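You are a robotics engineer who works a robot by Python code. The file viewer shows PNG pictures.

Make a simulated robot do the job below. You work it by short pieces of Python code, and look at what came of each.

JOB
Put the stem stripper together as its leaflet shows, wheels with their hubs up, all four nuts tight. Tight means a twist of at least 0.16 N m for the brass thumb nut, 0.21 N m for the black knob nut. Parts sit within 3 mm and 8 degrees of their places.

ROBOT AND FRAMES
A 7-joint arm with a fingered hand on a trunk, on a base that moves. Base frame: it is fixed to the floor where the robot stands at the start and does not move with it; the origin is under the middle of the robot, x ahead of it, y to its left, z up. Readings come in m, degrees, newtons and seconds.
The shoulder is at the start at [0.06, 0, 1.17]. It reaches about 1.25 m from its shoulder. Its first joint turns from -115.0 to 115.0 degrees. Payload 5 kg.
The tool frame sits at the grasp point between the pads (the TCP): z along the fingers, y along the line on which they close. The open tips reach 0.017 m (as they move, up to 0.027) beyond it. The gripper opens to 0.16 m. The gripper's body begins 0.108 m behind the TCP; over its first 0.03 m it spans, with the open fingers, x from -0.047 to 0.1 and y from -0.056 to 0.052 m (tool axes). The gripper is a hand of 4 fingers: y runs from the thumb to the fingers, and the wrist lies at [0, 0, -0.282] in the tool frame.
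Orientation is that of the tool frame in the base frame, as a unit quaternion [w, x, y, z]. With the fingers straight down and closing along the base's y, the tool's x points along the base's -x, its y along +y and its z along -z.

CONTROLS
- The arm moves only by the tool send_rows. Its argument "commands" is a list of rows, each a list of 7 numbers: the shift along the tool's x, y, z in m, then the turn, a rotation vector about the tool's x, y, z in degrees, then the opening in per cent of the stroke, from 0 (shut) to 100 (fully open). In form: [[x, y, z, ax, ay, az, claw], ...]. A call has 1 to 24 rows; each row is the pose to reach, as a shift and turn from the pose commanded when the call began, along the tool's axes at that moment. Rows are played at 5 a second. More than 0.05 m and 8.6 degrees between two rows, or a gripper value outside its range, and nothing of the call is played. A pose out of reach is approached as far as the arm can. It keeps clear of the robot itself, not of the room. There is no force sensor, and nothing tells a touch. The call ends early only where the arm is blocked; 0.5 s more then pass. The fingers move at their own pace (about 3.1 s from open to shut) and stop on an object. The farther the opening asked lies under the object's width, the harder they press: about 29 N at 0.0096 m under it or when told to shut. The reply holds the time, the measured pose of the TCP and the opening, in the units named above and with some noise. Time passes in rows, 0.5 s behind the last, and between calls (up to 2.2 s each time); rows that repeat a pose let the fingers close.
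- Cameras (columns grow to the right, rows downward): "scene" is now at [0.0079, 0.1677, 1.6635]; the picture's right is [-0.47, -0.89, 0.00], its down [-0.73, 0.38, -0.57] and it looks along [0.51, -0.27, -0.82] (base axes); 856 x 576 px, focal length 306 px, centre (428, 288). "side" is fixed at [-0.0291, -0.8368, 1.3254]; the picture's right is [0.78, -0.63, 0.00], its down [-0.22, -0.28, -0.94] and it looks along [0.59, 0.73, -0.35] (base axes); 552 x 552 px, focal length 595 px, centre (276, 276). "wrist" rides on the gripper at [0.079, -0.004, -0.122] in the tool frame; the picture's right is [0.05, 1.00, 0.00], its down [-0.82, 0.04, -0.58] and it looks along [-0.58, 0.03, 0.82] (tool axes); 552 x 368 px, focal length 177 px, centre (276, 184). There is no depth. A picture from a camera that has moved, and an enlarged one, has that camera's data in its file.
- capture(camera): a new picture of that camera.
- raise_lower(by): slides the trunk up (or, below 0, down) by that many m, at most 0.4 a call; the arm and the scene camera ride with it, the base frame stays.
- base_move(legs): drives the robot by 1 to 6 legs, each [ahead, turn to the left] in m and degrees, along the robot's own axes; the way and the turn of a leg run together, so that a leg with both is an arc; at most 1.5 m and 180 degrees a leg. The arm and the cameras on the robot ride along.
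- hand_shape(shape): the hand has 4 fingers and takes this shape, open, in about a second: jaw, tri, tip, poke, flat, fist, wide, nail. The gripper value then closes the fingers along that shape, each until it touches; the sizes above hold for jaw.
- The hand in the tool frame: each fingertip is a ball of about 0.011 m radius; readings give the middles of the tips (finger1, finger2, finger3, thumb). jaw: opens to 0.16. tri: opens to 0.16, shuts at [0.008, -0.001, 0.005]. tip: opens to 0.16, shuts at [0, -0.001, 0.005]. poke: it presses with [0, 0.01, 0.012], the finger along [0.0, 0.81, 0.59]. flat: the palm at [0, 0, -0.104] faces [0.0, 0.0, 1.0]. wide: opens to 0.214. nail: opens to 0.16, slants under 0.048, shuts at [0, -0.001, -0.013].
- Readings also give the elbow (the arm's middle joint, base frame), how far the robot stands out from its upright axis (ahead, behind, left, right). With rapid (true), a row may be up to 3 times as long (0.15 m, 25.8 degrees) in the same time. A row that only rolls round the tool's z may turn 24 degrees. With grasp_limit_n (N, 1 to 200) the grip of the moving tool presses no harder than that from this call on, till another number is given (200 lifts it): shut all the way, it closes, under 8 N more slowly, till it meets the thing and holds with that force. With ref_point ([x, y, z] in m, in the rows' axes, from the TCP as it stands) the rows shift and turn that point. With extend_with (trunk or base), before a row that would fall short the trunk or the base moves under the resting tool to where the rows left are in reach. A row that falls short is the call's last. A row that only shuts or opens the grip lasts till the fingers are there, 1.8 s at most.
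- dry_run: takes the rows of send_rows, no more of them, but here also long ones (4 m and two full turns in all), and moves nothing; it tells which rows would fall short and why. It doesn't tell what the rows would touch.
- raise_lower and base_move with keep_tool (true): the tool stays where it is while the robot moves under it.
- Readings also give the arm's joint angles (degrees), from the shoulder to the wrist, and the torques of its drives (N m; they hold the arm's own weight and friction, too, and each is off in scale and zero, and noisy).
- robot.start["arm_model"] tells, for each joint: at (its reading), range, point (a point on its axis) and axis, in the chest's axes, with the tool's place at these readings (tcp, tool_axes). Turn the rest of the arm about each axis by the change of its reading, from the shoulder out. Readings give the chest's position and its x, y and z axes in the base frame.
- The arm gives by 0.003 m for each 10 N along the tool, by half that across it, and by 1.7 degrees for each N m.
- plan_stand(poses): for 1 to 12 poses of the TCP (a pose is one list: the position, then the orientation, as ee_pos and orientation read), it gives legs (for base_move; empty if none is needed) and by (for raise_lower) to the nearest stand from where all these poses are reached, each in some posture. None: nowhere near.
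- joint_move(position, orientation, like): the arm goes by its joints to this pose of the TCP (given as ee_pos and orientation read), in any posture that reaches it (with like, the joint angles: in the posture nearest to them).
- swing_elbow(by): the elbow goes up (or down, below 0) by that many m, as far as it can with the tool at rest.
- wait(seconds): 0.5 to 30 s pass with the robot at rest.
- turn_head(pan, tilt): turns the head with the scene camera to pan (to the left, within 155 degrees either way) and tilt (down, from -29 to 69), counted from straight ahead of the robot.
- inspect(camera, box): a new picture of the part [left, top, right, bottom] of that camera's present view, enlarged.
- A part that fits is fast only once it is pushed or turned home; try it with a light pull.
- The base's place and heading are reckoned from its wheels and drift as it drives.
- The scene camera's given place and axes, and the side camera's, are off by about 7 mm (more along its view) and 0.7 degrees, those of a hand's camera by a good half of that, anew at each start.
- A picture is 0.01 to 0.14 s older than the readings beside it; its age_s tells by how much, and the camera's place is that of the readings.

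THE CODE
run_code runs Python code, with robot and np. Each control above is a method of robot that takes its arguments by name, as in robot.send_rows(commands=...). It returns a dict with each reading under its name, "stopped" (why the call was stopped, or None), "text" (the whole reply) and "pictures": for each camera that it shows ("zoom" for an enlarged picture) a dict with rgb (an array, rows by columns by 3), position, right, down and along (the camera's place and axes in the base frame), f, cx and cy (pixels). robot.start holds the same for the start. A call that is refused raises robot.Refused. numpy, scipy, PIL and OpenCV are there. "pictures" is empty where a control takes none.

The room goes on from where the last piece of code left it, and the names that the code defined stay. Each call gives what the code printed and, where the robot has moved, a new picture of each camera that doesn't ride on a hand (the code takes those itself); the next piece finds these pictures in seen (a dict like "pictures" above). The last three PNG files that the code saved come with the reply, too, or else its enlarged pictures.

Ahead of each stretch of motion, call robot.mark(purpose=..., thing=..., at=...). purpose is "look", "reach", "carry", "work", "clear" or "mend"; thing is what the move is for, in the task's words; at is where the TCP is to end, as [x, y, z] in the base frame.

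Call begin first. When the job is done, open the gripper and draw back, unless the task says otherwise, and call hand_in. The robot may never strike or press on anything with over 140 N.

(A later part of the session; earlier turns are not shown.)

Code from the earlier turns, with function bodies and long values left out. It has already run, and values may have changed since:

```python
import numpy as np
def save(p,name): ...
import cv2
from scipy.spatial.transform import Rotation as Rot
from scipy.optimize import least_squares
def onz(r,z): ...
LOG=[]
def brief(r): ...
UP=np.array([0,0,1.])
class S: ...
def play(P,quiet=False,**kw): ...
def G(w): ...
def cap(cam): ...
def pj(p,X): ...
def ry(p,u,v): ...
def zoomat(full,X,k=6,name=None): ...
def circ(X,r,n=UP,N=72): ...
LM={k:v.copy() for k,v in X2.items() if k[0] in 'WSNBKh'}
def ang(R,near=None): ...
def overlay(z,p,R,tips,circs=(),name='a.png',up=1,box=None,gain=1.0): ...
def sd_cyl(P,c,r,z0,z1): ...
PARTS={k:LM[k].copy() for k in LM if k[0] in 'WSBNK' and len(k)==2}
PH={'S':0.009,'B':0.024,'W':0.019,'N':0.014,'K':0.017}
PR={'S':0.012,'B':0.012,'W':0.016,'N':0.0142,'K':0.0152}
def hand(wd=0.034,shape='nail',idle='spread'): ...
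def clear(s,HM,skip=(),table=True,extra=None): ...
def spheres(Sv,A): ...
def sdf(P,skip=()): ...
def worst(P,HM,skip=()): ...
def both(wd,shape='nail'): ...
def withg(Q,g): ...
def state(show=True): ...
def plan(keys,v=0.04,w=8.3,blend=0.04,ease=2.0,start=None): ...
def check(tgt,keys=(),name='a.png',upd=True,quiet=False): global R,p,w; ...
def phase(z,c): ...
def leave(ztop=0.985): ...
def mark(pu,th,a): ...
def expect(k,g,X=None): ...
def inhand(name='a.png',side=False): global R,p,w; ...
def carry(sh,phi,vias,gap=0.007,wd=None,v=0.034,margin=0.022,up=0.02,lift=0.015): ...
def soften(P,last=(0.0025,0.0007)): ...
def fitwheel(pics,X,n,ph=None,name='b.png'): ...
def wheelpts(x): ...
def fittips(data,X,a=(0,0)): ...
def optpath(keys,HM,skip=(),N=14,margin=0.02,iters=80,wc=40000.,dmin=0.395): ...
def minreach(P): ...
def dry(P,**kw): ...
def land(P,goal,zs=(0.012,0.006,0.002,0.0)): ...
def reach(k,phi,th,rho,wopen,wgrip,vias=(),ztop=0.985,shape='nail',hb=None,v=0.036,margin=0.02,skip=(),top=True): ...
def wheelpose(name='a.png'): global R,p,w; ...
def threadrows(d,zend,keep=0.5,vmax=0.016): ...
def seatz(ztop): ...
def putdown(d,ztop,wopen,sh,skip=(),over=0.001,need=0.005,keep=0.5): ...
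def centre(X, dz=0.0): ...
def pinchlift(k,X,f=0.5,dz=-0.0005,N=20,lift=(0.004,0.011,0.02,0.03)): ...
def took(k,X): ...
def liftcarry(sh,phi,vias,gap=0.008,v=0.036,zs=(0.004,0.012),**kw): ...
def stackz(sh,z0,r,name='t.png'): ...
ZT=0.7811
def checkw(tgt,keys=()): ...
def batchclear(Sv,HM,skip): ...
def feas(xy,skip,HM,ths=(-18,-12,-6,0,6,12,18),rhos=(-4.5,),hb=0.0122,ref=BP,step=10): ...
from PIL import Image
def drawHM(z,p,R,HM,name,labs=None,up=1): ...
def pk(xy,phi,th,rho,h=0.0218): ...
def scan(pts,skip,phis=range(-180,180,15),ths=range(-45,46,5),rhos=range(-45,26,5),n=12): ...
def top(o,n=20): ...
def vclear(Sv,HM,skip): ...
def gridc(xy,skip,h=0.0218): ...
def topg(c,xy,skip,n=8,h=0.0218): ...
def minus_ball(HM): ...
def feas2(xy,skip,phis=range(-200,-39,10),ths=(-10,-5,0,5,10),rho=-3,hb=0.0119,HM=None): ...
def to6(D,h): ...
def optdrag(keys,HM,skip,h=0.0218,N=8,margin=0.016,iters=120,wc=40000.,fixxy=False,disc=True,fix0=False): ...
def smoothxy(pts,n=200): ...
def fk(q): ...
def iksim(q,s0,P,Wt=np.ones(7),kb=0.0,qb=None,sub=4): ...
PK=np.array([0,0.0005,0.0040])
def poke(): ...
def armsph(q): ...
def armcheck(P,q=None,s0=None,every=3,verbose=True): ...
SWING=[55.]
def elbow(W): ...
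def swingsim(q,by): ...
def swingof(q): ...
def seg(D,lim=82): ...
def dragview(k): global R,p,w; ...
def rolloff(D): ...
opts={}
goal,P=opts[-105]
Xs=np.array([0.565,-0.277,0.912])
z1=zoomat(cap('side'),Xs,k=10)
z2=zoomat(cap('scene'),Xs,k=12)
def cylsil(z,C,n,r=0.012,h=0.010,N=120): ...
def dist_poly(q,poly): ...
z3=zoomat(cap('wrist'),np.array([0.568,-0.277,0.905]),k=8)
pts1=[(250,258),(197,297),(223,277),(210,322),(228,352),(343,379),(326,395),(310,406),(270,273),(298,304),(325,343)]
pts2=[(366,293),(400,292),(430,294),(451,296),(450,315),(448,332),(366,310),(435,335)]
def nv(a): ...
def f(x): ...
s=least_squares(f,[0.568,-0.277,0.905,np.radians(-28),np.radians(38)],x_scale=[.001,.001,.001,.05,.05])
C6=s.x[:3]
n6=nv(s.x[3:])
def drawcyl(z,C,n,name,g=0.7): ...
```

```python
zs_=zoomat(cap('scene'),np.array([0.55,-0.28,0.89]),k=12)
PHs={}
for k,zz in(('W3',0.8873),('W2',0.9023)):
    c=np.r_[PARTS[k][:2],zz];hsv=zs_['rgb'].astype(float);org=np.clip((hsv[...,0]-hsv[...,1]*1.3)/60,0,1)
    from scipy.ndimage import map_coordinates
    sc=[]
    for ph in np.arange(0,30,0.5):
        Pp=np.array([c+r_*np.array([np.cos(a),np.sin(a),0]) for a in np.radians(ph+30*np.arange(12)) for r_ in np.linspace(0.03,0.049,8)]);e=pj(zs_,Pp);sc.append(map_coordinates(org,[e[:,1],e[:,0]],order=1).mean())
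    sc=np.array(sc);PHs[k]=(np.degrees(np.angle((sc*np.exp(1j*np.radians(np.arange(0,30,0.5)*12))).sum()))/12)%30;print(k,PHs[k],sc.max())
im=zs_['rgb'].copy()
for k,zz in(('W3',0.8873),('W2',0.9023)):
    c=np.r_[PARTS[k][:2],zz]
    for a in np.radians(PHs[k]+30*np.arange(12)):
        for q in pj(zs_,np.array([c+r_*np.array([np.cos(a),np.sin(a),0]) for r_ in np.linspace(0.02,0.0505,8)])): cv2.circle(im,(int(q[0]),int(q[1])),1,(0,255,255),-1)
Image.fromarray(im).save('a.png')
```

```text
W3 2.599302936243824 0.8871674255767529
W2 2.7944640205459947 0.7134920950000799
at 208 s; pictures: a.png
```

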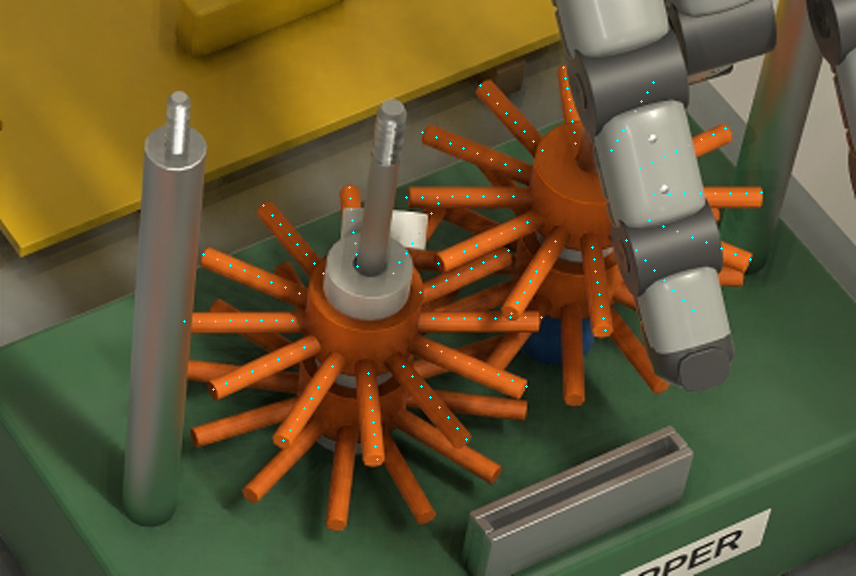

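```python
def sd_spokes(P,c,ph):
    d=P[...,:2]-np.array(c[:2]);r_=np.linalg.norm(d,axis=-1);a=(np.arctan2(d[...,1],d[...,0])-np.radians(ph)+np.pi/12)%(np.pi/6)-np.pi/12
    al=r_*np.cos(a);q=np.stack([np.hypot(r_*np.sin(a),P[...,2]-(c[2]-0.014))-0.003,al-0.0505],-1);return np.linalg.norm(np.maximum(q,0),axis=-1)+np.minimum(q.max(-1),0)
def sd_part(P,k):
    c=PARTS[k];d=sd_cyl(P,c,PR[k[0]],c[2]-PH[k[0]],c[2])
    if k[0]=='W': d=np.minimum(d,sd_spokes(P,c,PHs[k]) if k in PHs else sd_cyl(P,c,0.051,c[2]-0.017,c[2]-0.011))
    return d
PH3=PHs['W3'];TIPM=np.array([0,-0.0012,0.0052]);cL=np.r_[LM['shL'][:2],0]
def fallen(delta):
    Rz=Rot.from_rotvec([0,0,np.radians(delta)]).as_matrix();return cL+Rz@(C6-cL),Rz@n6
def tippose(delta,lam,gam,side,a=0.0015,b=0.0015,C=None,n=None):
    if C is None: C,n=fallen(delta)
    e1=np.cross(UP,n);e1/=np.linalg.norm(e1);e2=np.cross(n,e1);g=np.radians(gam);y=(np.cos(g)*e1+np.sin(g)*e2);e=np.cross(n,y);M=C+a*n+b*e
    t=np.arccos(n[2])-np.radians(lam);z=-(n*np.cos(t)+e*np.sin(t));y=y*side;Rm=np.array([np.cross(y,z),y,z]).T
    return np.r_[M-Rm@TIPM,ang(Rm,0 if side>0 else -180)]
HT=hand(0.033,'tip');SWING[0]=70
out=[]
for delta in range(35,91,5):
    PHs['W3']=PH3+delta
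    for side in(1,-1):
        for lam in range(15,61,5):
            for gam in(-10,-5,0,5,10):
                s=tippose(delta,lam,gam,side);c=clear(s,HT);m=min(o[0]+(0.004 if o[1]=='W3' else 0) for o in c);out.append((m,delta,side,lam,gam,s,c[:4]))
PHs['W3']=PH3
out.sort(key=lambda o:-o[0])
for sd_ in(1,-1):
    for o in [o for o in out if o[2]==sd_][:10]: print(o[1:5],o[5][3:].round(0),[(round(float(c[0])*1000,1),c[1],str(c[2])) for c in o[6]])
```

```text
(60, 1, 15, 10) [-145.  -14.   -8.] [(-3.8, 'W3', 'thumb'), (-2.0, 'poL', 'f2'), (5.6, 'W2', 'thumb'), (8.0, 'S2', 'f2')]
(55, 1, 15, 10) [-150.  -14.   -8.] [(-3.8, 'W3', 'thumb'), (-2.0, 'poL', 'f1'), (2.3, 'W2', 'thumb'), (8.0, 'S2', 'f2')]
(60, 1, 20, 10) [-145.  -19.   -8.] [(-4.2, 'poL', 'f1'), (-3.8, 'W3', 'thumb'), (4.3, 'leaf', 'wrist'), (5.7, 'W2', 'thumb')]
(60, 1, 15, 5) [-149.  -15.   -4.] [(-4.9, 'poL', 'f2'), (-2.1, 'W3', 'thumb'), (3.9, 'W2', 'thumb'), (9.3, 'S2', 'f2')]
(65, 1, 15, 10) [-140.  -14.   -8.] [(-5.2, 'poL', 'f2'), (-3.8, 'W3', 'thumb'), (8.0, 'S2', 'f2'), (8.9, 'W2', 'thumb')]
(65, 1, 20, 10) [-140.  -19.   -8.] [(-5.6, 'poL', 'f2'), (-3.8, 'W3', 'thumb'), (6.1, 'leaf', 'wrist'), (8.0, 'S2', 'f2')]
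(50, 1, 20, -10) [-173.  -19.    8.] [(-6.1, 'W2', 'thumb'), (-5.5, 'poL', 'f1'), (-4.1, 'W3', 'f2'), (12.6, 'shelf', 'wrist')]
(90, 1, 15, 10) [-115.  -14.   -8.] [(-6.1, 'poL', 'f2'), (-3.8, 'W3', 'thumb'), (8.0, 'S2', 'f2'), (16.0, 'shL', 'f2')]
(55, 1, 15, 5) [-154.  -15.   -4.] [(-6.1, 'poL', 'f1'), (-2.1, 'W3', 'thumb'), (0.6, 'W2', 'thumb'), (9.3, 'S2', 'f2')]
(55, 1, 25, -10) [-168.  -24.    9.] [(-6.2, 'leaf', 'wrist'), (-4.0, 'W3', 'f2'), (-3.1, 'poL', 'f1'), (-2.8, 'W2', 'thumb')]
(45, -1, 20, 10) [-340.   19.    8.] [(-4.3, 'W3', 'f2'), (-2.0, 'W2', 'f2'), (-0.0, 'poL', 'thumb'), (6.9, 'S2', 'thumb')]
(45, -1, 15, 10) [-340.   14.    8.] [(-4.3, 'W3', 'f2'), (-3.0, 'poL', 'thumb'), (-1.9, 'W2', 'f2'), (6.8, 'S2', 'thumb')]
(55, -1, 20, -10) [-348.   19.   -8.] [(-3.7, 'W3', 'thumb'), (-3.3, 'poL', 'thumb'), (-2.2, 'W2', 'f2'), (11.9, 'S2', 'thumb')]
(50, -1, 20, 0) [-344.   20.    0.] [(-3.5, 'poL', 'thumb'), (-3.0, 'W2', 'f2'), (-0.9, 'W3', 'f2'), (9.2, 'leaf', 'wrist')]
(45, -1, 15, 5) [-344.   15.    4.] [(-4.0, 'W2', 'f2'), (-3.7, 'poL', 'thumb'), (-2.7, 'W3', 'f2'), (8.2, 'S2', 'thumb')]
(45, -1, 20, 5) [-344.   20.    4.] [(-4.2, 'W2', 'f2'), (-2.7, 'W3', 'f2'), (-0.1, 'poL', 'thumb'), (8.3, 'S2', 'thumb')]
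(40, -1, 15, 10) [-345.   14.    8.] [(-4.3, 'W3', 'f2'), (-4.2, 'W2', 'f2'), (1.4, 'poL', 'thumb'), (6.8, 'S2', 'thumb')]
(60, -1, 25, -10) [-343.   24.   -9.] [(-4.2, 'poL', 'thumb'), (-3.8, 'W3', 'thumb'), (-0.9, 'leaf', 'wrist'), (0.8, 'shelf', 'wrist')]
(50, -1, 15, -5) [-348.   15.   -4.] [(-4.3, 'W2', 'f2'), (-4.0, 'poL', 'thumb'), (-1.5, 'W3', 'thumb'), (10.7, 'S2', 'thumb')]
(40, -1, 20, 10) [-345.   19.    8.] [(-4.3, 'W2', 'f2'), (-4.3, 'W3', 'f2'), (4.8, 'poL', 'thumb'), (6.9, 'S2', 'thumb')]
at 208 s; pictures: none, as the robot has not moved
```

```python
out=[]
for delta in range(105,141,5):
    PHs['W3']=PH3+delta
    for lam in range(-15,6,5):
        s=tippose(delta,lam,0,1);c=clear(s,HT);c=[o for o in c if o[1]!='W3'];out.append((c[0][0],delta,lam,s,c[:3]))
PHs['W3']=PH3
for o in out:
    if o[2] in(-10,-5,0): print(o[1:3],o[3][3:].round(0),[(round(float(c[0])*1000,1),c[1],str(c[2])) for c in o[4]])
print([(l['grip_width'],l['fingertips'][1],l['fingertips'][3]) for l in LOG if 'fingertips' in l and l['grip_width']>0.045 or l.get('shape')=='tip'])
```

```text
(105, -10) [-109.   10.   -0.] [(10.9, 'S2', 'f2'), (17.9, 'S4', 'f2'), (18.9, 'shL', 'f2')]
(105, -5) [-109.    5.   -0.] [(10.8, 'S2', 'f2'), (10.9, 'poL', 'palm'), (17.9, 'S4', 'f2')]
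(105, 0) [-109.    0.   -0.] [(3.5, 'poL', 'f3'), (10.7, 'S2', 'f2'), (17.8, 'S4', 'f2')]
(110, -10) [-104.   10.    0.] [(10.9, 'S2', 'f2'), (17.9, 'S4', 'f2'), (18.9, 'shL', 'f2')]
(110, -5) [-104.    5.    0.] [(10.8, 'S2', 'f2'), (11.9, 'poL', 'palm'), (17.9, 'S4', 'f2')]
(110, 0) [-104.   -0.   -0.] [(4.5, 'poL', 'palm'), (10.7, 'S2', 'f2'), (17.8, 'S4', 'f2')]
(115, -10) [-99.  10.  -0.] [(10.9, 'S2', 'f2'), (17.9, 'S4', 'f2'), (18.9, 'shL', 'f2')]
(115, -5) [-99.   5.  -0.] [(10.8, 'S2', 'f2'), (13.0, 'poL', 'palm'), (17.9, 'S4', 'f2')]
(115, 0) [-99.  -0.   0.] [(5.3, 'poL', 'palm'), (10.7, 'S2', 'f2'), (17.8, 'S4', 'f2')]
(120, -10) [-94.  10.   0.] [(10.9, 'S2', 'f2'), (17.9, 'S4', 'f2'), (18.9, 'shL', 'f2')]
(120, -5) [-94.   5.   0.] [(10.8, 'S2', 'f2'), (12.8, 'poL', 'palm'), (17.9, 'S4', 'f2')]
(120, 0) [-94.  -0.  -0.] [(4.9, 'poL', 'palm'), (10.7, 'S2', 'f2'), (17.8, 'S4', 'f2')]
(125, -10) [-89.  10.  -0.] [(10.9, 'S2', 'f2'), (17.9, 'S4', 'f2'), (18.9, 'shL', 'f2')]
(125, -5) [-89.   5.  -0.] [(10.8, 'S2', 'f2'), (13.3, 'poL', 'palm'), (17.9, 'S4', 'f2')]
(125, 0) [-89.  -0.   0.] [(5.4, 'poL', 'palm'), (10.7, 'S2', 'f2'), (17.8, 'S4', 'f2')]
(130, -10) [-84.  10.   0.] [(10.9, 'S2', 'f2'), (17.9, 'S4', 'f2'), (18.9, 'shL', 'f2')]
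(130, -5) [-84.   5.   0.] [(10.8, 'S2', 'f2'), (12.8, 'poL', 'palm'), (17.9, 'S4', 'f2')]
(130, 0) [-84.   0.   0.] [(5.0, 'poL', 'palm'), (10.7, 'S2', 'f2'), (17.8, 'S4', 'f2')]
(135, -10) [-79.  10.   0.] [(10.9, 'S2', 'f2'), (17.9, 'S4', 'f2'), (18.9, 'shL', 'f2')]
(135, -5) [-79.   5.   0.] [(10.8, 'S2', 'f2'), (12.0, 'poL', 'palm'), (17.9, 'S4', 'f2')]
(135, 0) [-79.  -0.  -0.] [(4.4, 'poL', 'palm'), (10.7, 'S2', 'f2'), (17.8, 'S4', 'f2')]
(140, -10) [-74.  10.  -0.] [(10.9, 'S2', 'f2'), (17.9, 'S4', 'f2'), (18.9, 'shL', 'f2')]
(140, -5) [-74.   5.  -0.] [(10.8, 'S2', 'f2'), (11.9, 'poL', 'palm'), (17.9, 'S4', 'f2')]
(140, 0) [-74.   0.  -0.] [(4.9, 'poL', 'palm'), (10.7, 'S2', 'f2'), (17.8, 'S4', 'f2')]
[(0.1601, [-0.0006, 0.0898, 0.0064], [0.0003, -0.0941, 0.004]), (0.0691, [-0.0004, 0.039, 0.0065], [-0.0004, -0.0535, 0.0043]), (0.0434, [0.0005, 0.0306, 0.0064], [0.0, -0.034, 0.004]), (0.0434, [0.0005, 0.0306, 0.0064], [0.0, -0.034, 0.004]), (0.0249, [-0.0006, 0.0198, 0.0064], [0.0005, -0.0304, 0.0052]), (0.0023, [0.0004, 0.0066, 0.006], [0.0, -0.0184, 0.0044]), (0.1595, [0.0005, 0.0852, 0.0079], [0.0, -0.0864, 0.0078]), (0.1575, [0.0, 0.0873, 0.0073], [-0.0003, -0.0889, 0.0067])]
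at 208 s; pictures: none, as the robot has not moved
```

```python
PKpoke=PK.copy();wdS=0.10;PK=np.array([0,-0.0128-wdS/2,0.004]);HS=both(wdS,'tip');hS=0.9008-ZT;rS=0.0365
PARTS['F6']=np.array([9.,9,9]);PR['F']=0.012;PH['F']=0.01;PARTS.pop('F6')
ph3=PHs.pop('W3')
hd=np.linspace(17.6,133,40);KS=np.c_[cL[0]+rS*np.cos(np.radians(hd)),cL[1]+rS*np.sin(np.radians(hd)),np.full(40,-92.),np.full(40,8.),np.full(40,-3.)]
HSm=(HS[0][~((HS[1]=='thumb')&(np.linalg.norm(HS[0][:,:3]-PK,axis=1)<0.012))],HS[1][~((HS[1]=='thumb')&(np.linalg.norm(HS[0][:,:3]-PK,axis=1)<0.012))])
DS=optdrag(KS,HSm,(),h=hS,N=9,margin=0.014,fixxy=True,ks=2,disc=False)
for d in DS[::2]: print(d.round(3),[(round(float(o[0])*1000,1),o[1],str(o[2])) for o in clear(to6(d[None],hS)[0],HSm)[:4]])
PHs['W3']=ph3
```

```text
[  0.586  -0.246 -61.498   3.933   2.39 ] [(10.9, 'W3', 'thumb'), (14.4, 'shL', 'thumb'), (16.5, 'S2', 'thumb'), (17.1, 'W2', 'f2')]
[  0.584  -0.242 -63.131   3.863   1.976] [(10.9, 'W3', 'thumb'), (13.7, 'shL', 'thumb'), (16.4, 'S2', 'thumb'), (20.8, 'slot', 'f2')]
[  0.582  -0.238 -64.881   3.801   1.476] [(10.8, 'W3', 'thumb'), (13.6, 'shL', 'thumb'), (16.5, 'S2', 'thumb'), (22.8, 'slot', 'f2')]
[  0.579  -0.234 -66.864   3.763   0.893] [(10.8, 'W3', 'thumb'), (13.6, 'shL', 'thumb'), (16.4, 'S2', 'thumb'), (18.6, 'poL', 'palm')]
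[  0.576  -0.231 -69.194   3.783   0.582] [(10.8, 'W3', 'thumb'), (13.4, 'shL', 'thumb'), (15.1, 'poL', 'palm'), (16.1, 'S2', 'thumb')]
[  0.573  -0.228 -72.03    3.88    0.845] [(10.8, 'W3', 'thumb'), (12.6, 'shL', 'thumb'), (12.9, 'poL', 'palm'), (15.5, 'S2', 'thumb')]
[  0.569  -0.225 -75.723   3.998   1.403] [(10.8, 'W3', 'thumb'), (11.6, 'poL', 'palm'), (11.7, 'shL', 'thumb'), (14.7, 'S2', 'thumb')]
[  0.565  -0.223 -80.53    4.112   2.323] [(10.9, 'W3', 'thumb'), (11.3, 'shL', 'thumb'), (11.6, 'poL', 'palm'), (13.7, 'S2', 'thumb')]
[  0.56   -0.222 -86.151   4.409   5.631] [(10.1, 'poL', 'thumb'), (11.1, 'W3', 'thumb'), (11.2, 'shL', 'thumb'), (11.5, 'S2', 'thumb')]
[  0.556  -0.221 -92.167   5.107  12.816] [(8.0, 'poL', 'thumb'), (8.5, 'shL', 'thumb'), (9.4, 'S2', 'thumb'), (10.8, 'W3', 'thumb')]
[  0.551  -0.221 -98.255   6.357  21.274] [(7.3, 'shL', 'thumb'), (7.5, 'poL', 'thumb'), (8.4, 'S2', 'thumb'), (10.4, 'W3', 'thumb')]
[   0.547   -0.221 -104.048    8.106   27.957] [(9.0, 'S2', 'thumb'), (9.1, 'poL', 'thumb'), (10.6, 'W3', 'thumb'), (11.1, 'shL', 'thumb')]
[   0.542   -0.222 -108.901    9.56    32.13 ] [(11.3, 'W3', 'thumb'), (11.4, 'S2', 'thumb'), (11.5, 'poL', 'thumb'), (13.9, 'shL', 'thumb')]
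[   0.538   -0.223 -112.343   10.027   33.888] [(11.2, 'W3', 'thumb'), (12.5, 'S2', 'thumb'), (13.5, 'N2', 'f3'), (13.9, 'base', 'f2')]
[   0.534   -0.225 -114.86     9.944   34.299] [(11.2, 'W3', 'thumb'), (13.2, 'S2', 'thumb'), (13.6, 'N2', 'f3'), (15.3, 'base', 'f2')]
[   0.53    -0.228 -117.073    9.897   34.46 ] [(11.2, 'W3', 'thumb'), (13.7, 'S2', 'thumb'), (13.9, 'N2', 'f1'), (16.5, 'table', 'f1')]
[   0.526   -0.231 -119.186    9.936   34.606] [(11.1, 'W3', 'thumb'), (13.5, 'N2', 'f1'), (14.4, 'S2', 'thumb'), (16.1, 'table', 'f1')]
at 208 s; pictures: none, as the robot has not moved
```

```python
ph3=PHs.pop('W3')
Gs=np.array([(a,b,c) for a in range(-110,-49,4) for b in range(0,17,2) for c in(-6,0,6)],float)
for h_ in(17.6,45,70,90,105,120,127,133):
    xy=cL[:2]+rS*np.array([np.cos(np.radians(h_)),np.sin(np.radians(h_))]);Sv=to6(np.c_[np.tile(xy,(len(Gs),1)),Gs],hS);P_,rr=spheres(Sv,HSm[0]);c=(sdf(P_)-rr).min(1)
    i=np.argsort(-c)[:4];print(h_,[(Gs[j].tolist(),round(c[j]*1000,1)) for j in i],[(round(float(o[0])*1000,1),o[1],str(o[2])) for o in clear(Sv[i[0]],HSm)[:3]])
PHs['W3']=ph3
```

```text
17.6 [([-58.0, 6.0, 6.0], np.float64(11.1)), ([-58.0, 8.0, 6.0], np.float64(11.1)), ([-58.0, 14.0, 6.0], np.float64(10.8)), ([-58.0, 0.0, 0.0], np.float64(10.8))] [(11.1, 'W3', 'thumb'), (11.6, 'slot', 'f2'), (11.9, 'shL', 'thumb')]
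45 [([-54.0, 0.0, 0.0], np.float64(10.8)), ([-58.0, 0.0, 0.0], np.float64(10.8)), ([-62.0, 0.0, 0.0], np.float64(10.8)), ([-50.0, 0.0, 0.0], np.float64(10.8))] [(10.8, 'W3', 'thumb'), (16.0, 'shL', 'thumb'), (16.7, 'W2', 'f2')]
70 [([-90.0, 4.0, 6.0], np.float64(11.2)), ([-86.0, 4.0, 6.0], np.float64(10.9)), ([-86.0, 2.0, 6.0], np.float64(10.8)), ([-70.0, 2.0, 0.0], np.float64(10.7))] [(11.2, 'W3', 'thumb'), (11.5, 'shL', 'thumb'), (11.8, 'poL', 'palm')]
90 [([-86.0, 8.0, -6.0], np.float64(8.6)), ([-94.0, 6.0, -6.0], np.float64(8.5)), ([-90.0, 6.0, -6.0], np.float64(8.5)), ([-94.0, 6.0, 0.0], np.float64(8.5))] [(8.6, 'poL', 'thumb'), (9.0, 'S2', 'thumb'), (9.4, 'shL', 'thumb')]
105 [([-94.0, 2.0, 6.0], np.float64(7.9)), ([-98.0, 2.0, 6.0], np.float64(7.9)), ([-102.0, 2.0, 6.0], np.float64(7.8)), ([-90.0, 4.0, 6.0], np.float64(7.7))] [(7.9, 'poL', 'thumb'), (8.2, 'S2', 'thumb'), (10.3, 'W3', 'thumb')]
120 [([-90.0, 0.0, 6.0], np.float64(8.4)), ([-94.0, 0.0, 6.0], np.float64(8.3)), ([-82.0, 2.0, 6.0], np.float64(8.0)), ([-86.0, 0.0, 6.0], np.float64(7.9))] [(8.4, 'S2', 'thumb'), (9.3, 'poL', 'thumb'), (9.6, 'shL', 'thumb')]
127 [([-50.0, 4.0, 6.0], np.float64(9.9)), ([-54.0, 4.0, 6.0], np.float64(9.6)), ([-50.0, 2.0, 6.0], np.float64(9.5)), ([-50.0, 0.0, 6.0], np.float64(9.4))] [(9.9, 'poL', 'thumb'), (10.0, 'S2', 'thumb'), (10.1, 'shL', 'thumb')]
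133 [([-50.0, 0.0, 6.0], np.float64(10.9)), ([-54.0, 0.0, 6.0], np.float64(10.3)), ([-50.0, 2.0, 6.0], np.float64(10.1)), ([-58.0, 0.0, 6.0], np.float64(9.8))] [(10.9, 'S2', 'thumb'), (11.2, 'W3', 'thumb'), (13.2, 'poL', 'thumb')]
at 208 s; pictures: none, as the robot has not moved
```

```python
def sd_ocyl(P,C,n,r=0.012,h=0.01):
    d=P-C;a=d@n;q=np.stack([np.linalg.norm(d-a[...,None]*n,axis=-1)-r,np.abs(a)-h/2],-1);return np.linalg.norm(np.maximum(q,0),axis=-1)+np.minimum(q.max(-1),0)
hd=np.linspace(17.6,131,41);rr_=np.interp(hd,[17.6,60,90,131],[0.039,0.037,0.0355,0.0375])
DS=np.c_[cL[0]+rr_*np.cos(np.radians(hd)),cL[1]+rr_*np.sin(np.radians(hd)),np.interp(hd,[17.6,90,131],[-84,-88,-80]),np.interp(hd,[17.6,85,131],[5,5.5,2]),np.full(41,2.)]
SS=to6(DS,hS);ph3=PHs.pop('W3')
for h_,s in list(zip(hd,SS))[::4]:
    C,n=fallen(max(h_-20.6,0));P_,rr=spheres(s[None],HS[0]);print(round(h_),'spacer %.1f'%((sd_ocyl(P_[0],C,n)-rr).min()*1000),[(round(float(o[0])*1000,1),o[1],str(o[2])) for o in clear(s,HSm)[:4]])
PHs['W3']=ph3
up=SS[0]+[0,0,0.115,0,0,0]
print('up',up,[(round(float(o[0])*1000,1),o[1],str(o[2])) for o in clear(up,both(0.16,'tip'))[:4]])
for dz in(0.10,0.08,0.06,0.04,0.02): print(dz,[(round(float(o[0])*1000,1),o[1],str(o[2])) for o in clear(SS[0]+[0,0,dz,0,0,0],HS)[:3]])
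```

```text
18 spacer 10.0 [(10.9, 'W3', 'thumb'), (14.4, 'shL', 'thumb'), (18.7, 'S2', 'thumb'), (23.4, 'slot', 'f2')]
29 spacer 10.8 [(10.9, 'W3', 'thumb'), (12.9, 'shL', 'thumb'), (17.3, 'poL', 'palm'), (17.7, 'S2', 'thumb')]
40 spacer 10.4 [(10.9, 'W3', 'thumb'), (11.6, 'shL', 'thumb'), (12.3, 'poL', 'palm'), (16.5, 'S2', 'thumb')]
52 spacer 10.0 [(9.5, 'poL', 'palm'), (10.7, 'shL', 'thumb'), (10.9, 'W3', 'thumb'), (15.2, 'S2', 'thumb')]
63 spacer 9.1 [(9.3, 'poL', 'palm'), (10.4, 'shL', 'thumb'), (10.9, 'W3', 'thumb'), (13.8, 'S2', 'thumb')]
74 spacer 8.3 [(10.5, 'shL', 'thumb'), (10.9, 'W3', 'thumb'), (11.5, 'S2', 'thumb'), (11.6, 'poL', 'palm')]
86 spacer 7.3 [(8.9, 'poL', 'thumb'), (9.3, 'S2', 'thumb'), (9.3, 'shL', 'thumb'), (10.3, 'W3', 'thumb')]
97 spacer 7.2 [(7.7, 'poL', 'thumb'), (8.5, 'S2', 'thumb'), (8.9, 'shL', 'thumb'), (9.9, 'W3', 'thumb')]
108 spacer 7.4 [(7.4, 'poL', 'thumb'), (7.7, 'S2', 'thumb'), (9.5, 'shL', 'thumb'), (9.9, 'W3', 'thumb')]
120 spacer 7.6 [(7.4, 'S2', 'thumb'), (8.5, 'poL', 'thumb'), (8.9, 'shL', 'thumb'), (9.9, 'W3', 'thumb')]
131 spacer 7.9 [(7.6, 'S2', 'thumb'), (7.9, 'shL', 'thumb'), (10.0, 'W3', 'thumb'), (10.8, 'poL', 'thumb')]
up [  0.5256  -0.2522   1.0176 -84.       5.       2.    ] [(54.2, 'shelf', 'thumb'), (63.9, 'leaf', 'thumb'), (66.0, 'shL', 'thumb'), (68.4, 'poL', 'thumb')]
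0.1 [(32.6, 'shL', 'thumb'), (46.6, 'poL', 'thumb'), (71.3, 'shelf', 'thumb')]
0.08 [(23.5, 'shL', 'thumb'), (45.7, 'poL', 'thumb'), (62.1, 'S2', 'thumb')]
0.06 [(22.5, 'shL', 'thumb'), (43.9, 'S2', 'thumb'), (45.7, 'poL', 'thumb')]
0.04 [(22.5, 'shL', 'thumb'), (27.5, 'S2', 'thumb'), (33.2, 'W3', 'thumb')]
0.02 [(16.1, 'S2', 'thumb'), (17.7, 'W3', 'thumb'), (22.5, 'shL', 'thumb')]
at 208 s; pictures: none, as the robot has not moved
```

```python
S.ep=np.zeros(3);S.eR=np.eye(3);PARTS.pop('S6',None);CH=np.array(S.r['chest position'])
mark('mend','dropped white spacer',SS[0])
P=plan(np.array([np.r_[S.s+[0,0,0.02,0,0,0],G(0.04)],np.r_[up,G(0.10)]]),v=0.028,blend=0.02,ease=1.5,start=np.r_[S.s,G(0.02)]);worst(P,both(0.05));armcheck(P)
r=play(P,grasp_limit_n=20)
r=robot.hand_shape(shape='tip');LOG.append(r);S.r=r;S.g=100;brief(r)
P=np.array([np.r_[SS[0]+[0,0,z,0,0,0],G(wdS)] for z in(0.108,0.095,0.078,0.06,0.042,0.027,0.016,0.008,0.003,0.0)]);armcheck(P)
r=play(P)
w,p,R=state();tb=p+R@np.array(r['fingertips'][3]);print('thumb',tb,'want',np.r_[DS[0,:2],ZT+hS])
z=zoomat(cap('side'),tb,k=8);overlay(z,p,R,r['fingertips'],name='a.png',gain=1.4)
z=zoomat(w,tb,k=3);overlay(z,p,R,r['fingertips'],name='b.png',gain=1.3)
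```

```text
rows 6 worst [('shR', 29, 'thumb', 0.0), ('shL', 46, 'thumb', 3.3), ('poR', 48, 'thumb', 0.0), ('poL', 50, 'thumb', 5.0), ('shelf', 72, 'thumb', 3.7)]
 arm: [('leaf', 194, 0), ('shelf', 202, 0), ('poR', 227, 0), ('poL', 234, 0)] end q [ 90.  77.  97. 121. 108. -86.  26.] elbow [ 0.1  -0.49  1.29] limit margin [ 22.  78.  50.  26.  56.  28. 128.] min|j6| 86 max step 5
t 209.7 stopped None pos [0.5247, -0.2515, 1.0167] q [-0.04, 0.743, -0.668, -0.018] w 0.0449
 tips [[0.0308, 0.1247, -0.0149], [0.0001, 0.0297, -0.0106], [-0.03, 0.1245, -0.0155], [-0.0005, -0.0308, -0.014]]
 j [89.8, 77.1, 97.2, 121.0, 108.1, -85.5, 25.7] tq [-2.27, -37.88, 20.25, -6.52, 0.35, -0.23, -0.42] chest 1.1755 elbow [0.105, -0.4829, 1.2919]
 err mm [-0.926   0.6801 -0.899 ] deg [-0.3956 -0.0766  0.1641]
t 210.6 stopped None pos [0.5247, -0.2518, 1.0166] q [-0.04, 0.744, -0.667, -0.019] w 0.1502
 tips [[0.0308, 0.1247, -0.0149], [-0.0003, 0.0887, 0.0072], [-0.03, 0.1245, -0.0155], [-0.0004, -0.0877, 0.0061]]
 j [89.8, 77.1, 97.2, 121.0, 108.1, -85.5, 25.7] tq [-1.99, -38.88, 20.34, -6.25, 0.27, -0.14, -0.38] chest 1.1755 elbow [0.105, -0.4829, 1.2919]
 arm: [('poR', 164, 9), ('poL', 164, 9), ('shR', 175, 9), ('shL', 176, 9)] end q [ 89.  83.  87. 123.  97. -80.  27.] elbow [ 0.11 -0.5   1.23] limit margin [ 22.  72.  50.  24.  57.  30. 145.] min|j6| 80 max step 2
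t 213.1 stopped None pos [0.5237, -0.2537, 0.9011] q [-0.04, 0.744, -0.667, -0.019] w 0.0998
 tips [[0.0302, 0.1231, -0.0129], [0.0, 0.0602, 0.006], [-0.03, 0.1245, -0.0155], [-0.0003, -0.0625, 0.0037]]
 j [88.9, 83.3, 86.6, 123.0, 97.1, -79.6, 27.1] tq [-2.1, -39.65, 20.91, -3.26, 0.3, -0.08, -0.35] chest 1.1757 elbow [0.1147, -0.4943, 1.2348]
 err mm [-1.926  -1.5199 -1.499 ] deg [-0.3214  0.0012  0.3305]
cmd [  0.5256  -0.2522   0.9026 -84.       5.       2.    ] read-cmd mm [ 1.3 -1.3 -0.6] deg [-0.17 -0.01  0.02]
thumb [ 0.5885 -0.2459  0.9008] want [ 0.5882 -0.2454  0.9008]
at 213 s; pictures: scene, side, a.png, b.png
```

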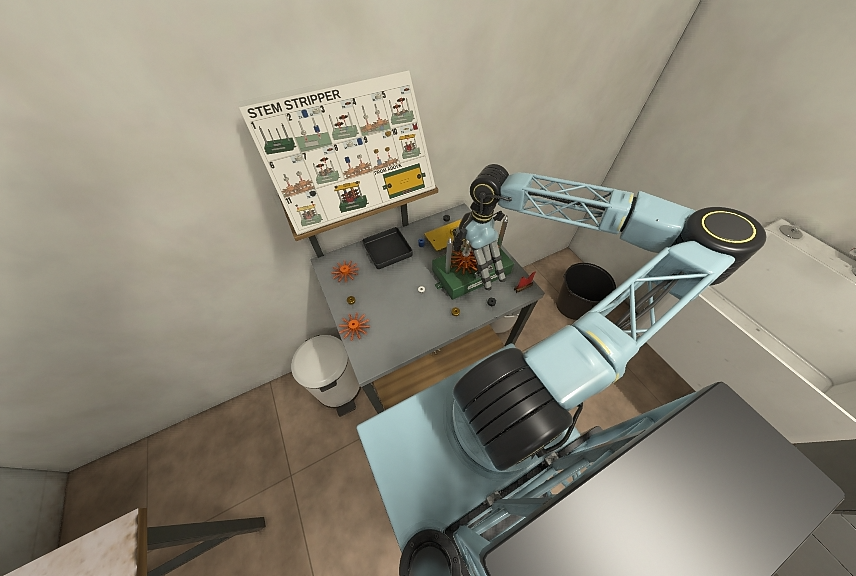

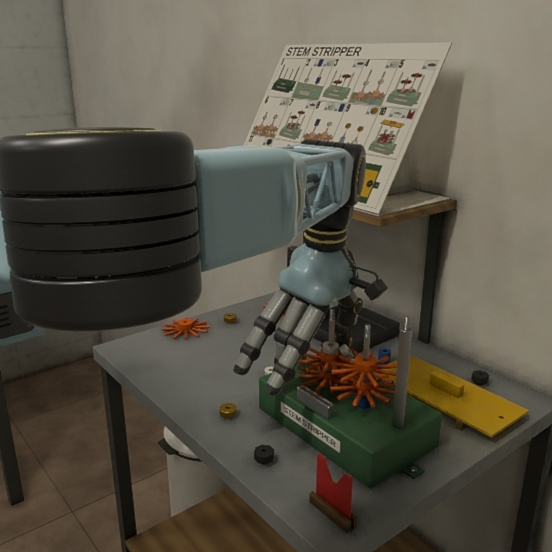

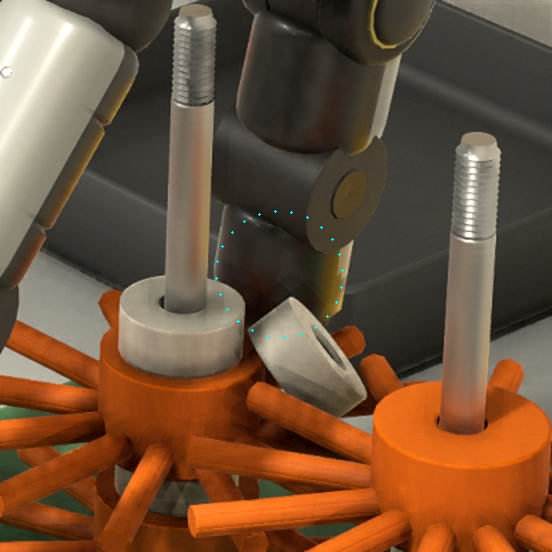

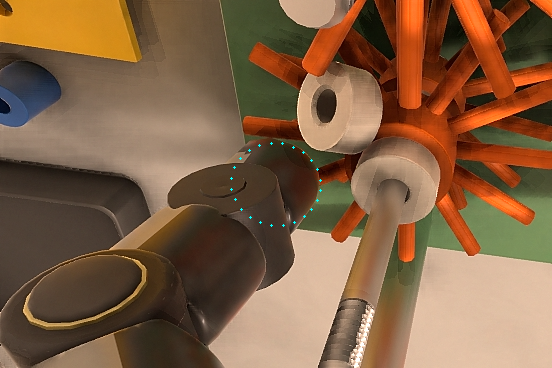

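```python
P=plan(withg(SS[1:],G(wdS)),v=0.006,blend=0.002,ease=2.5);print(len(P));armcheck(P)
mark('mend','dropped white spacer',SS[-1])
r=play(P)
w,p,R=state();tb=p+R@np.array(r['fingertips'][3]);print('thumb',tb,'want',np.r_[DS[-1,:2],ZT+hS])
C,n=fallen(111)
z1=zoomat(cap('side'),C,k=10);drawcyl(z1,C,n,'a.png');z2=zoomat(cap('scene'),C,k=12);drawcyl(z2,C,n,'b.png');z3=zoomat(w,C,k=5);drawcyl(z3,C,n,'t.png')
```

```text
16
 arm: [('poL', 160, 4), ('poR', 163, 0), ('shL', 174, 1), ('shR', 174, 0)] end q [ 94.  82.  87. 132.  94. -79.  28.] elbow [ 0.07 -0.5   1.24] limit margin [ 18.  72.  60.  15.  67.  35. 137.] min|j6| 79 max step 2
t 216.6 stopped None pos [0.4649, -0.2405, 0.9021] q [-0.024, 0.766, -0.642, -0.002] w 0.0998
 tips [[0.0302, 0.1231, -0.0129], [0.0, 0.0602, 0.006], [-0.03, 0.1245, -0.0155], [-0.0003, -0.0625, 0.0037]]
 j [94.0, 81.7, 86.9, 132.1, 95.0, -79.5, 27.4] tq [-2.02, -37.22, 18.81, -3.68, 0.19, -0.39, -0.38] chest 1.1734 elbow [0.0697, -0.4961, 1.2432]
 err mm [ 0.4452 -0.5758 -0.5048] deg [-0.0632  0.0274  0.1005]
cmd [  0.4645  -0.2399   0.9026 -80.       2.       2.    ] read-cmd mm [-0.6 -0.1 -0.4] deg [-0.05  0.09  0.07]
thumb [ 0.5257 -0.2287  0.9008] want [ 0.5264 -0.2289  0.9008]
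at 217 s; pictures: scene, side, a.png, b.png, t.png
```

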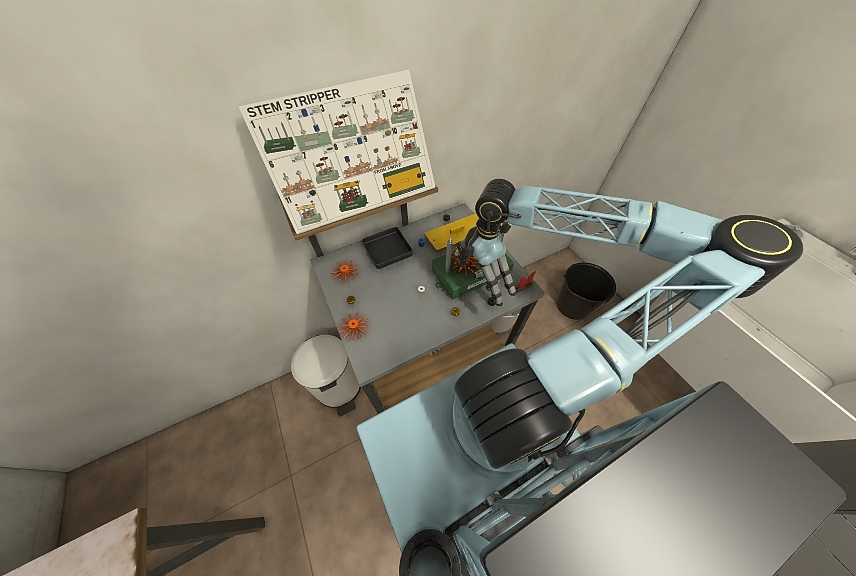

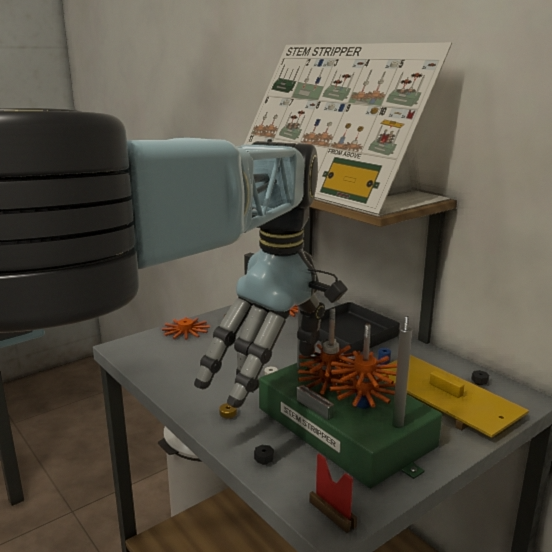

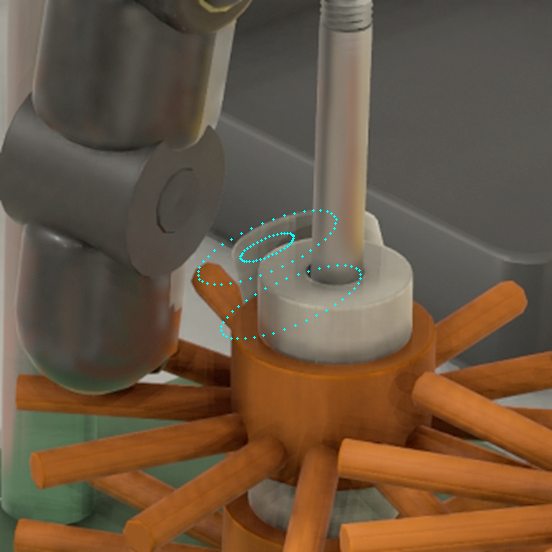

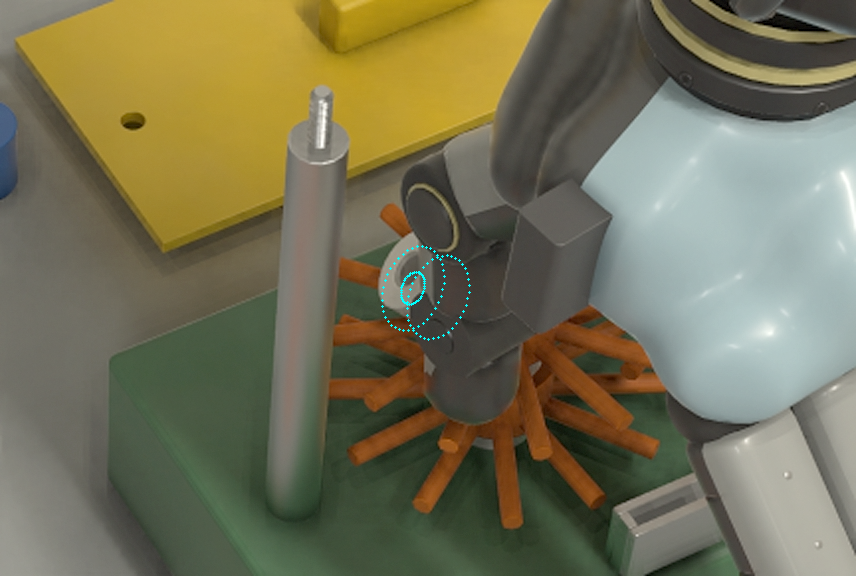

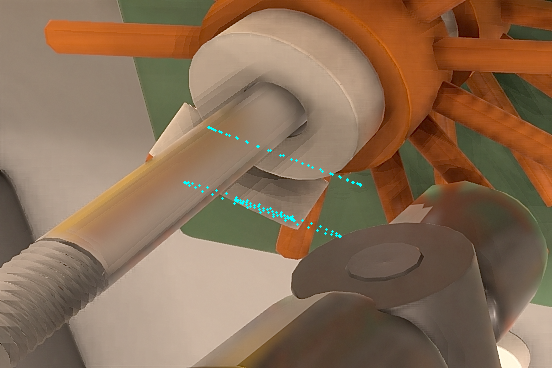

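```python
C,n=fallen(100)
z1=zoomat(cap('side'),C,k=16);z2=zoomat(cap('scene'),C,k=24);z3=zoomat(cap('wrist'),C,k=8)
for z,nm_ in((z1,'a.png'),(z2,'b.png'),(z3,'t.png')): Image.fromarray((255*(z['rgb']/255.)**0.7).astype('uint8')).save(nm_)
print(z1['rgb'].shape,z2['rgb'].shape,z3['rgb'].shape)
```

```text
(552, 552, 3) (576, 856, 3) (368, 552, 3)
at 217 s; pictures: a.png, b.png, t.png
```

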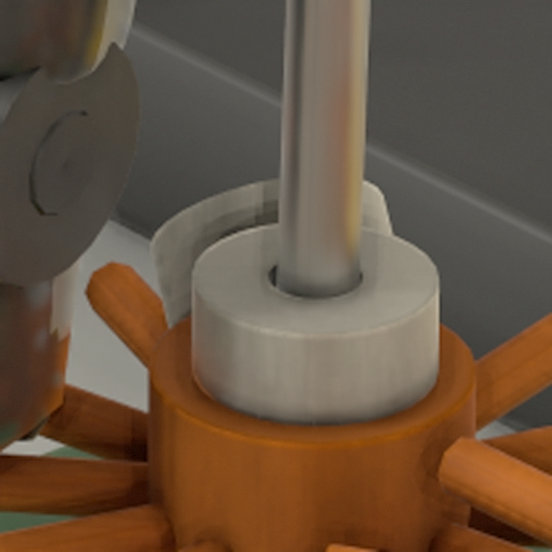

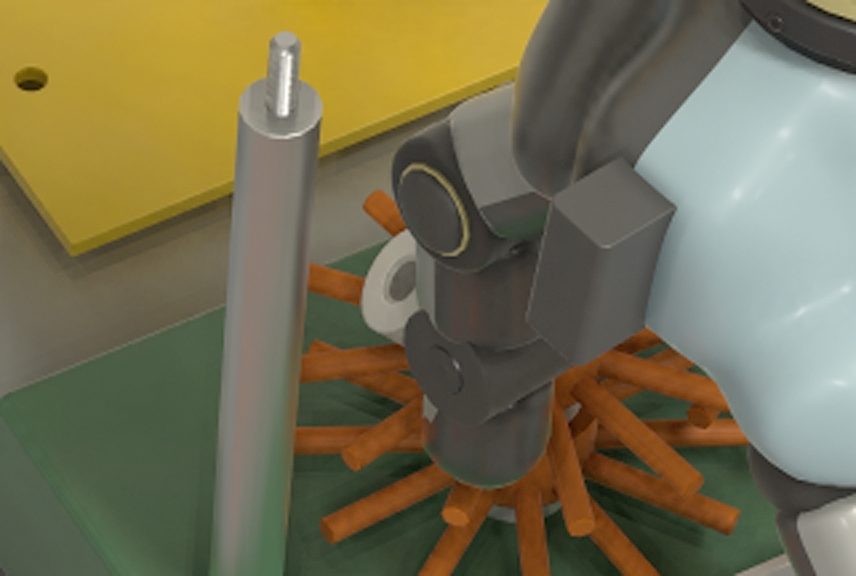

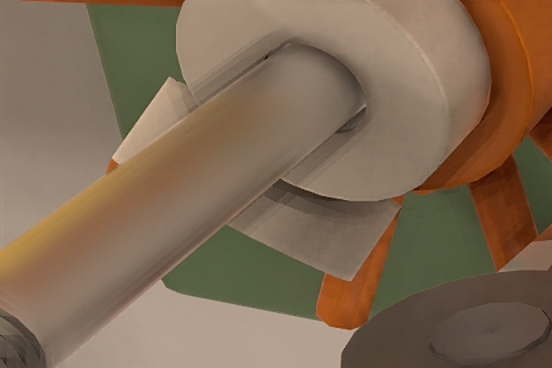

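```python
pts1=[(151,243),(165,222),(200,201),(250,184),(375,186),(386,205),(160,285),(167,320)]
pts2=[(362,305),(368,275),(385,247),(403,233),(372,326),(390,338)]
pts3=[(171,77),(142,117),(114,157),(234,224),(290,253),(352,281),(378,243),(401,207),(182,84)]
def f(x):
    n=nv(x[3:]);return [dist_poly(np.array(q,float),cylsil(z,x[:3],n))*k for z,pts,k in((z1,pts1,0.1),(z2,pts2,0.2),(z3,pts3,0.1)) for q in pts]
s=least_squares(f,np.r_[C,np.radians(66),np.radians(38)],x_scale=[.001,.001,.001,.05,.05]);C7=s.x[:3];n7=nv(s.x[3:]);print(C7,np.degrees(s.x[3:]),np.round(s.fun,2),'r',np.linalg.norm((C7-cL)[:2]),np.degrees(np.arctan2(*(C7-cL)[1::-1])))
drawcyl(z1,C7,n7,'a.png');drawcyl(z2,C7,n7,'b.png');drawcyl(z3,C7,n7,'t.png')
tips_=[onz(ry(z2,u,v),0.8873) for u,v in((372,198),(352,458),(456,512),(580,526))];print([round(float(np.degrees(np.arctan2(*(t-cL)[1::-1]))%30),1) for t in tips_],[round(float(np.linalg.norm((t-cL)[:2])),4) for t in tips_])
```

```text
[ 0.5651 -0.2372  0.9001] [65.2951 43.3871] [0.24 0.   0.2  0.31 0.03 0.11 0.26 0.18 0.12 0.03 0.11 0.08 0.03 0.07 0.17 0.22 0.31 0.14 0.14 0.01 0.02 0.11 0.03] r 0.024467502441629242 54.906349541008616
[10.4, 10.9, 9.8, 9.0] [0.0513, 0.0508, 0.05, 0.0504]
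at 217 s; pictures: a.png, b.png, t.png
```

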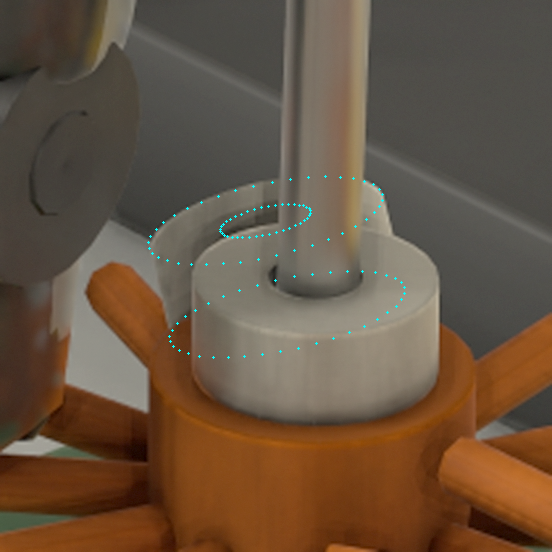

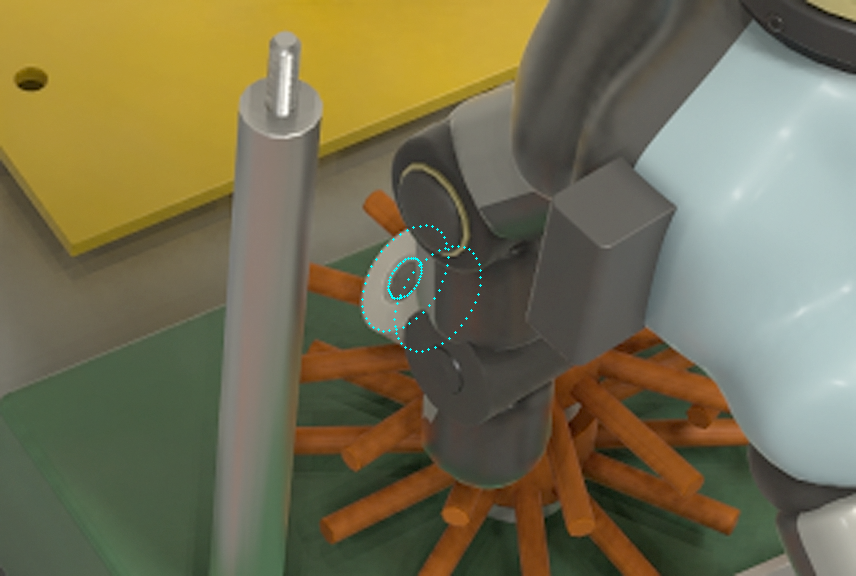

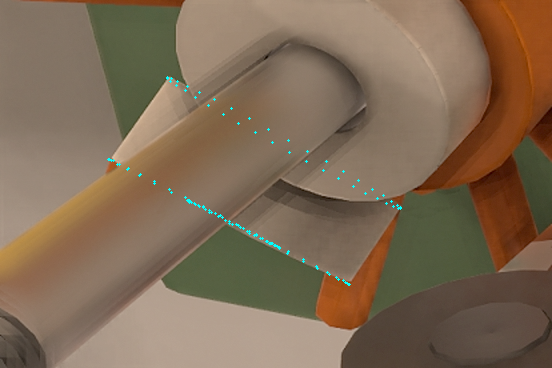

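```python
PHs['W3']=10.0;HTb=both(0.033,'tip')
for lam in(-15,-10,-7,-4,0):
    for gam in(-6,0,6):
        s=tippose(0,lam,gam,1,a=0.001,b=0.001,C=C7,n=n7);print(lam,gam,s[3:].round(0),[(round(float(c[0])*1000,1),c[1],str(c[2])) for c in clear(s,HTb)[:4]])
```

```text
-15 -6 [-118.   15.    5.] [(-2.1, 'W3', 'f2'), (12.5, 'S2', 'f2'), (16.1, 'poL', 'f2'), (17.9, 'S4', 'f2')]
-15 0 [-115.   15.    0.] [(-0.1, 'W3', 'thumb'), (11.0, 'S2', 'f2'), (18.0, 'poL', 'f2'), (18.1, 'S4', 'f2')]
-15 6 [-112.   15.   -5.] [(-2.0, 'W3', 'thumb'), (9.4, 'S2', 'f2'), (17.4, 'shL', 'f2'), (18.5, 'S4', 'f2')]
-10 -6 [-118.   10.    4.] [(-2.1, 'W3', 'f2'), (12.4, 'S2', 'f2'), (13.8, 'poL', 'f3'), (17.8, 'S4', 'f2')]
-10 0 [-115.   10.    0.] [(-0.1, 'W3', 'thumb'), (10.9, 'S2', 'f2'), (12.7, 'poL', 'f3'), (18.0, 'S4', 'f2')]
-10 6 [-111.   10.   -4.] [(-2.0, 'W3', 'thumb'), (9.4, 'S2', 'f2'), (13.0, 'poL', 'f3'), (17.4, 'shL', 'f2')]
-7 -6 [-118.    7.    4.] [(-2.1, 'W3', 'f2'), (8.9, 'poL', 'f3'), (12.4, 'S2', 'f2'), (17.7, 'S4', 'f2')]
-7 0 [-115.    7.    0.] [(-0.0, 'W3', 'thumb'), (8.8, 'poL', 'f3'), (10.8, 'S2', 'f2'), (18.0, 'S4', 'f2')]
-7 6 [-111.    7.   -4.] [(-1.9, 'W3', 'thumb'), (8.4, 'poL', 'f3'), (9.3, 'S2', 'f2'), (17.3, 'shL', 'f2')]
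-4 -6 [-119.    4.    4.] [(-2.1, 'W3', 'f2'), (4.2, 'poL', 'f3'), (12.3, 'S2', 'f2'), (17.7, 'S4', 'f2')]
-4 0 [-115.    4.    0.] [(-0.0, 'W3', 'thumb'), (4.1, 'poL', 'f3'), (10.8, 'S2', 'f2'), (18.0, 'S4', 'f2')]
-4 6 [-111.    4.   -4.] [(-1.9, 'W3', 'thumb'), (3.3, 'poL', 'f3'), (9.3, 'S2', 'f2'), (17.3, 'shL', 'f2')]
0 -6 [-119.    0.    4.] [(-2.1, 'W3', 'f2'), (-0.6, 'poL', 'f3'), (12.3, 'S2', 'f2'), (17.7, 'S4', 'f2')]
0 0 [-115.   -0.   -0.] [(-2.0, 'poL', 'f3'), (-0.0, 'W3', 'thumb'), (10.7, 'S2', 'f2'), (17.9, 'S4', 'f2')]
0 6 [-111.    0.   -4.] [(-2.6, 'poL', 'f3'), (-1.9, 'W3', 'thumb'), (9.2, 'S2', 'f2'), (17.2, 'shL', 'f2')]
at 217 s; pictures: none, as the robot has not moved
```

```python
def union(*Hs): return np.vstack([h[0] for h in Hs]),np.concatenate([h[1] for h in Hs])
def worstv(P,wds,shape='tip',extra=None):
    W={}
    for i in range(len(P)):
        for u in(0,0.5):
            if i==len(P)-1 and u: continue
            s=P[i]+(P[min(i+1,len(P)-1)]-P[i])*u
            for j in(max(i-1,0),i,min(i+1,len(P)-1)):
                HM=hand(wds[j],shape);c=clear(s[:6],HM)[:4]
                if extra: P_,rr=spheres(s[None,:6],HM[0]);c.append(((extra(P_[0])-rr).min(),'X',''))
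                for d,k,l in c:
                    if d<W.get(k,(9,))[0]: W[k]=(d,str(l),i+u)
    print('rows',len(P),[(k,round(float(v[0])*1000,1),v[1],v[2]) for k,v in sorted(W.items(),key=lambda kv:kv[1][0])[:6]])
gp=tippose(0,-8,0,1,a=0.001,b=0.0013,C=C7,n=n7);print(gp)
HU=union(hand(0.10,'tip'),hand(0.066,'tip'),hand(0.034,'tip'))
a_=S.s+[0,0,0.03,0,0,0];b_=gp+[0,0,0.032,0,0,0]
Q=optpath([a_,[0.50,-0.226,0.94,-90,5,1],[0.54,-0.228,0.94,-98,7,0],b_],union(hand(0.10,'tip'),hand(0.07,'tip')),margin=0.012,N=9,iters=150)
K=np.vstack([S.s+[0,0,0.012,0,0,0],Q,gp+[0,0,0.02,0,0,0]])
P=plan(withg(K,G(wdS)),v=0.016,blend=0.008,ease=1.5);P=land(P,gp,zs=(0.012,0.006,0.002,0));P[3:,6]=G(0.034)
wds=np.maximum(0.10-np.maximum(np.arange(len(P))-2.5,0)*0.0103,0.034);print(P.round(3));worstv(P[1:-3],wds[1:-3],extra=lambda X:sd_ocyl(X,C7,n7));armcheck(P);
```

```text
[   0.5636   -0.2375    0.9069 -114.7049    8.        0.    ]
[[   0.464   -0.24     0.908  -80.       2.       2.      62.5  ]
 [   0.464   -0.24     0.922  -80.       2.       2.      62.5  ]
 [   0.463   -0.238    0.937  -80.916    2.259    2.414   62.5  ]
 [   0.463   -0.232    0.951  -84.382    3.096    3.635   21.25 ]
 [   0.473   -0.228    0.961  -88.593    3.818    4.187   21.25 ]
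 [   0.487   -0.224    0.966  -92.536    4.449    4.119   21.25 ]
 [   0.503   -0.222    0.966  -96.328    5.029    3.687   21.25 ]
 [   0.517   -0.223    0.963 -100.355    5.664    3.015   21.25 ]
 [   0.531   -0.226    0.957 -104.486    6.331    2.201   21.25 ]
 [   0.544   -0.231    0.95  -108.57     6.996    1.34    21.25 ]
 [   0.557   -0.235    0.943 -112.621    7.659    0.458   21.25 ]
 [   0.564   -0.238    0.932 -114.705    8.       0.      21.25 ]
 [   0.564   -0.238    0.927 -114.705    8.       0.      21.25 ]
 [   0.564   -0.238    0.919 -114.705    8.       0.      21.25 ]
 [   0.564   -0.238    0.913 -114.705    8.       0.      21.25 ]
 [   0.564   -0.238    0.909 -114.705    8.       0.      21.25 ]
 [   0.564   -0.238    0.907 -114.705    8.       0.      21.25 ]]
rows 13 [('shL', 6.3, 'thumb', 7), ('X', 6.8, '', 12), ('W3', 10.3, 'f2', 12), ('poL', 10.8, 'thumb', 0.5), ('S2', 11.1, 'f2', 12)]
 arm: [('shelf', 157, 16), ('poL', 161, 16), ('poR', 163, 16), ('leaf', 164, 16)] end q [ 85.  82.  86. 120. 100. -76.  57.] elbow [ 0.14 -0.49  1.24] limit margin [ 16.  73.  53.  14.  61.  34. 115.] min|j6| 76 max step 4
at 217 s; pictures: none, as the robot has not moved
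```

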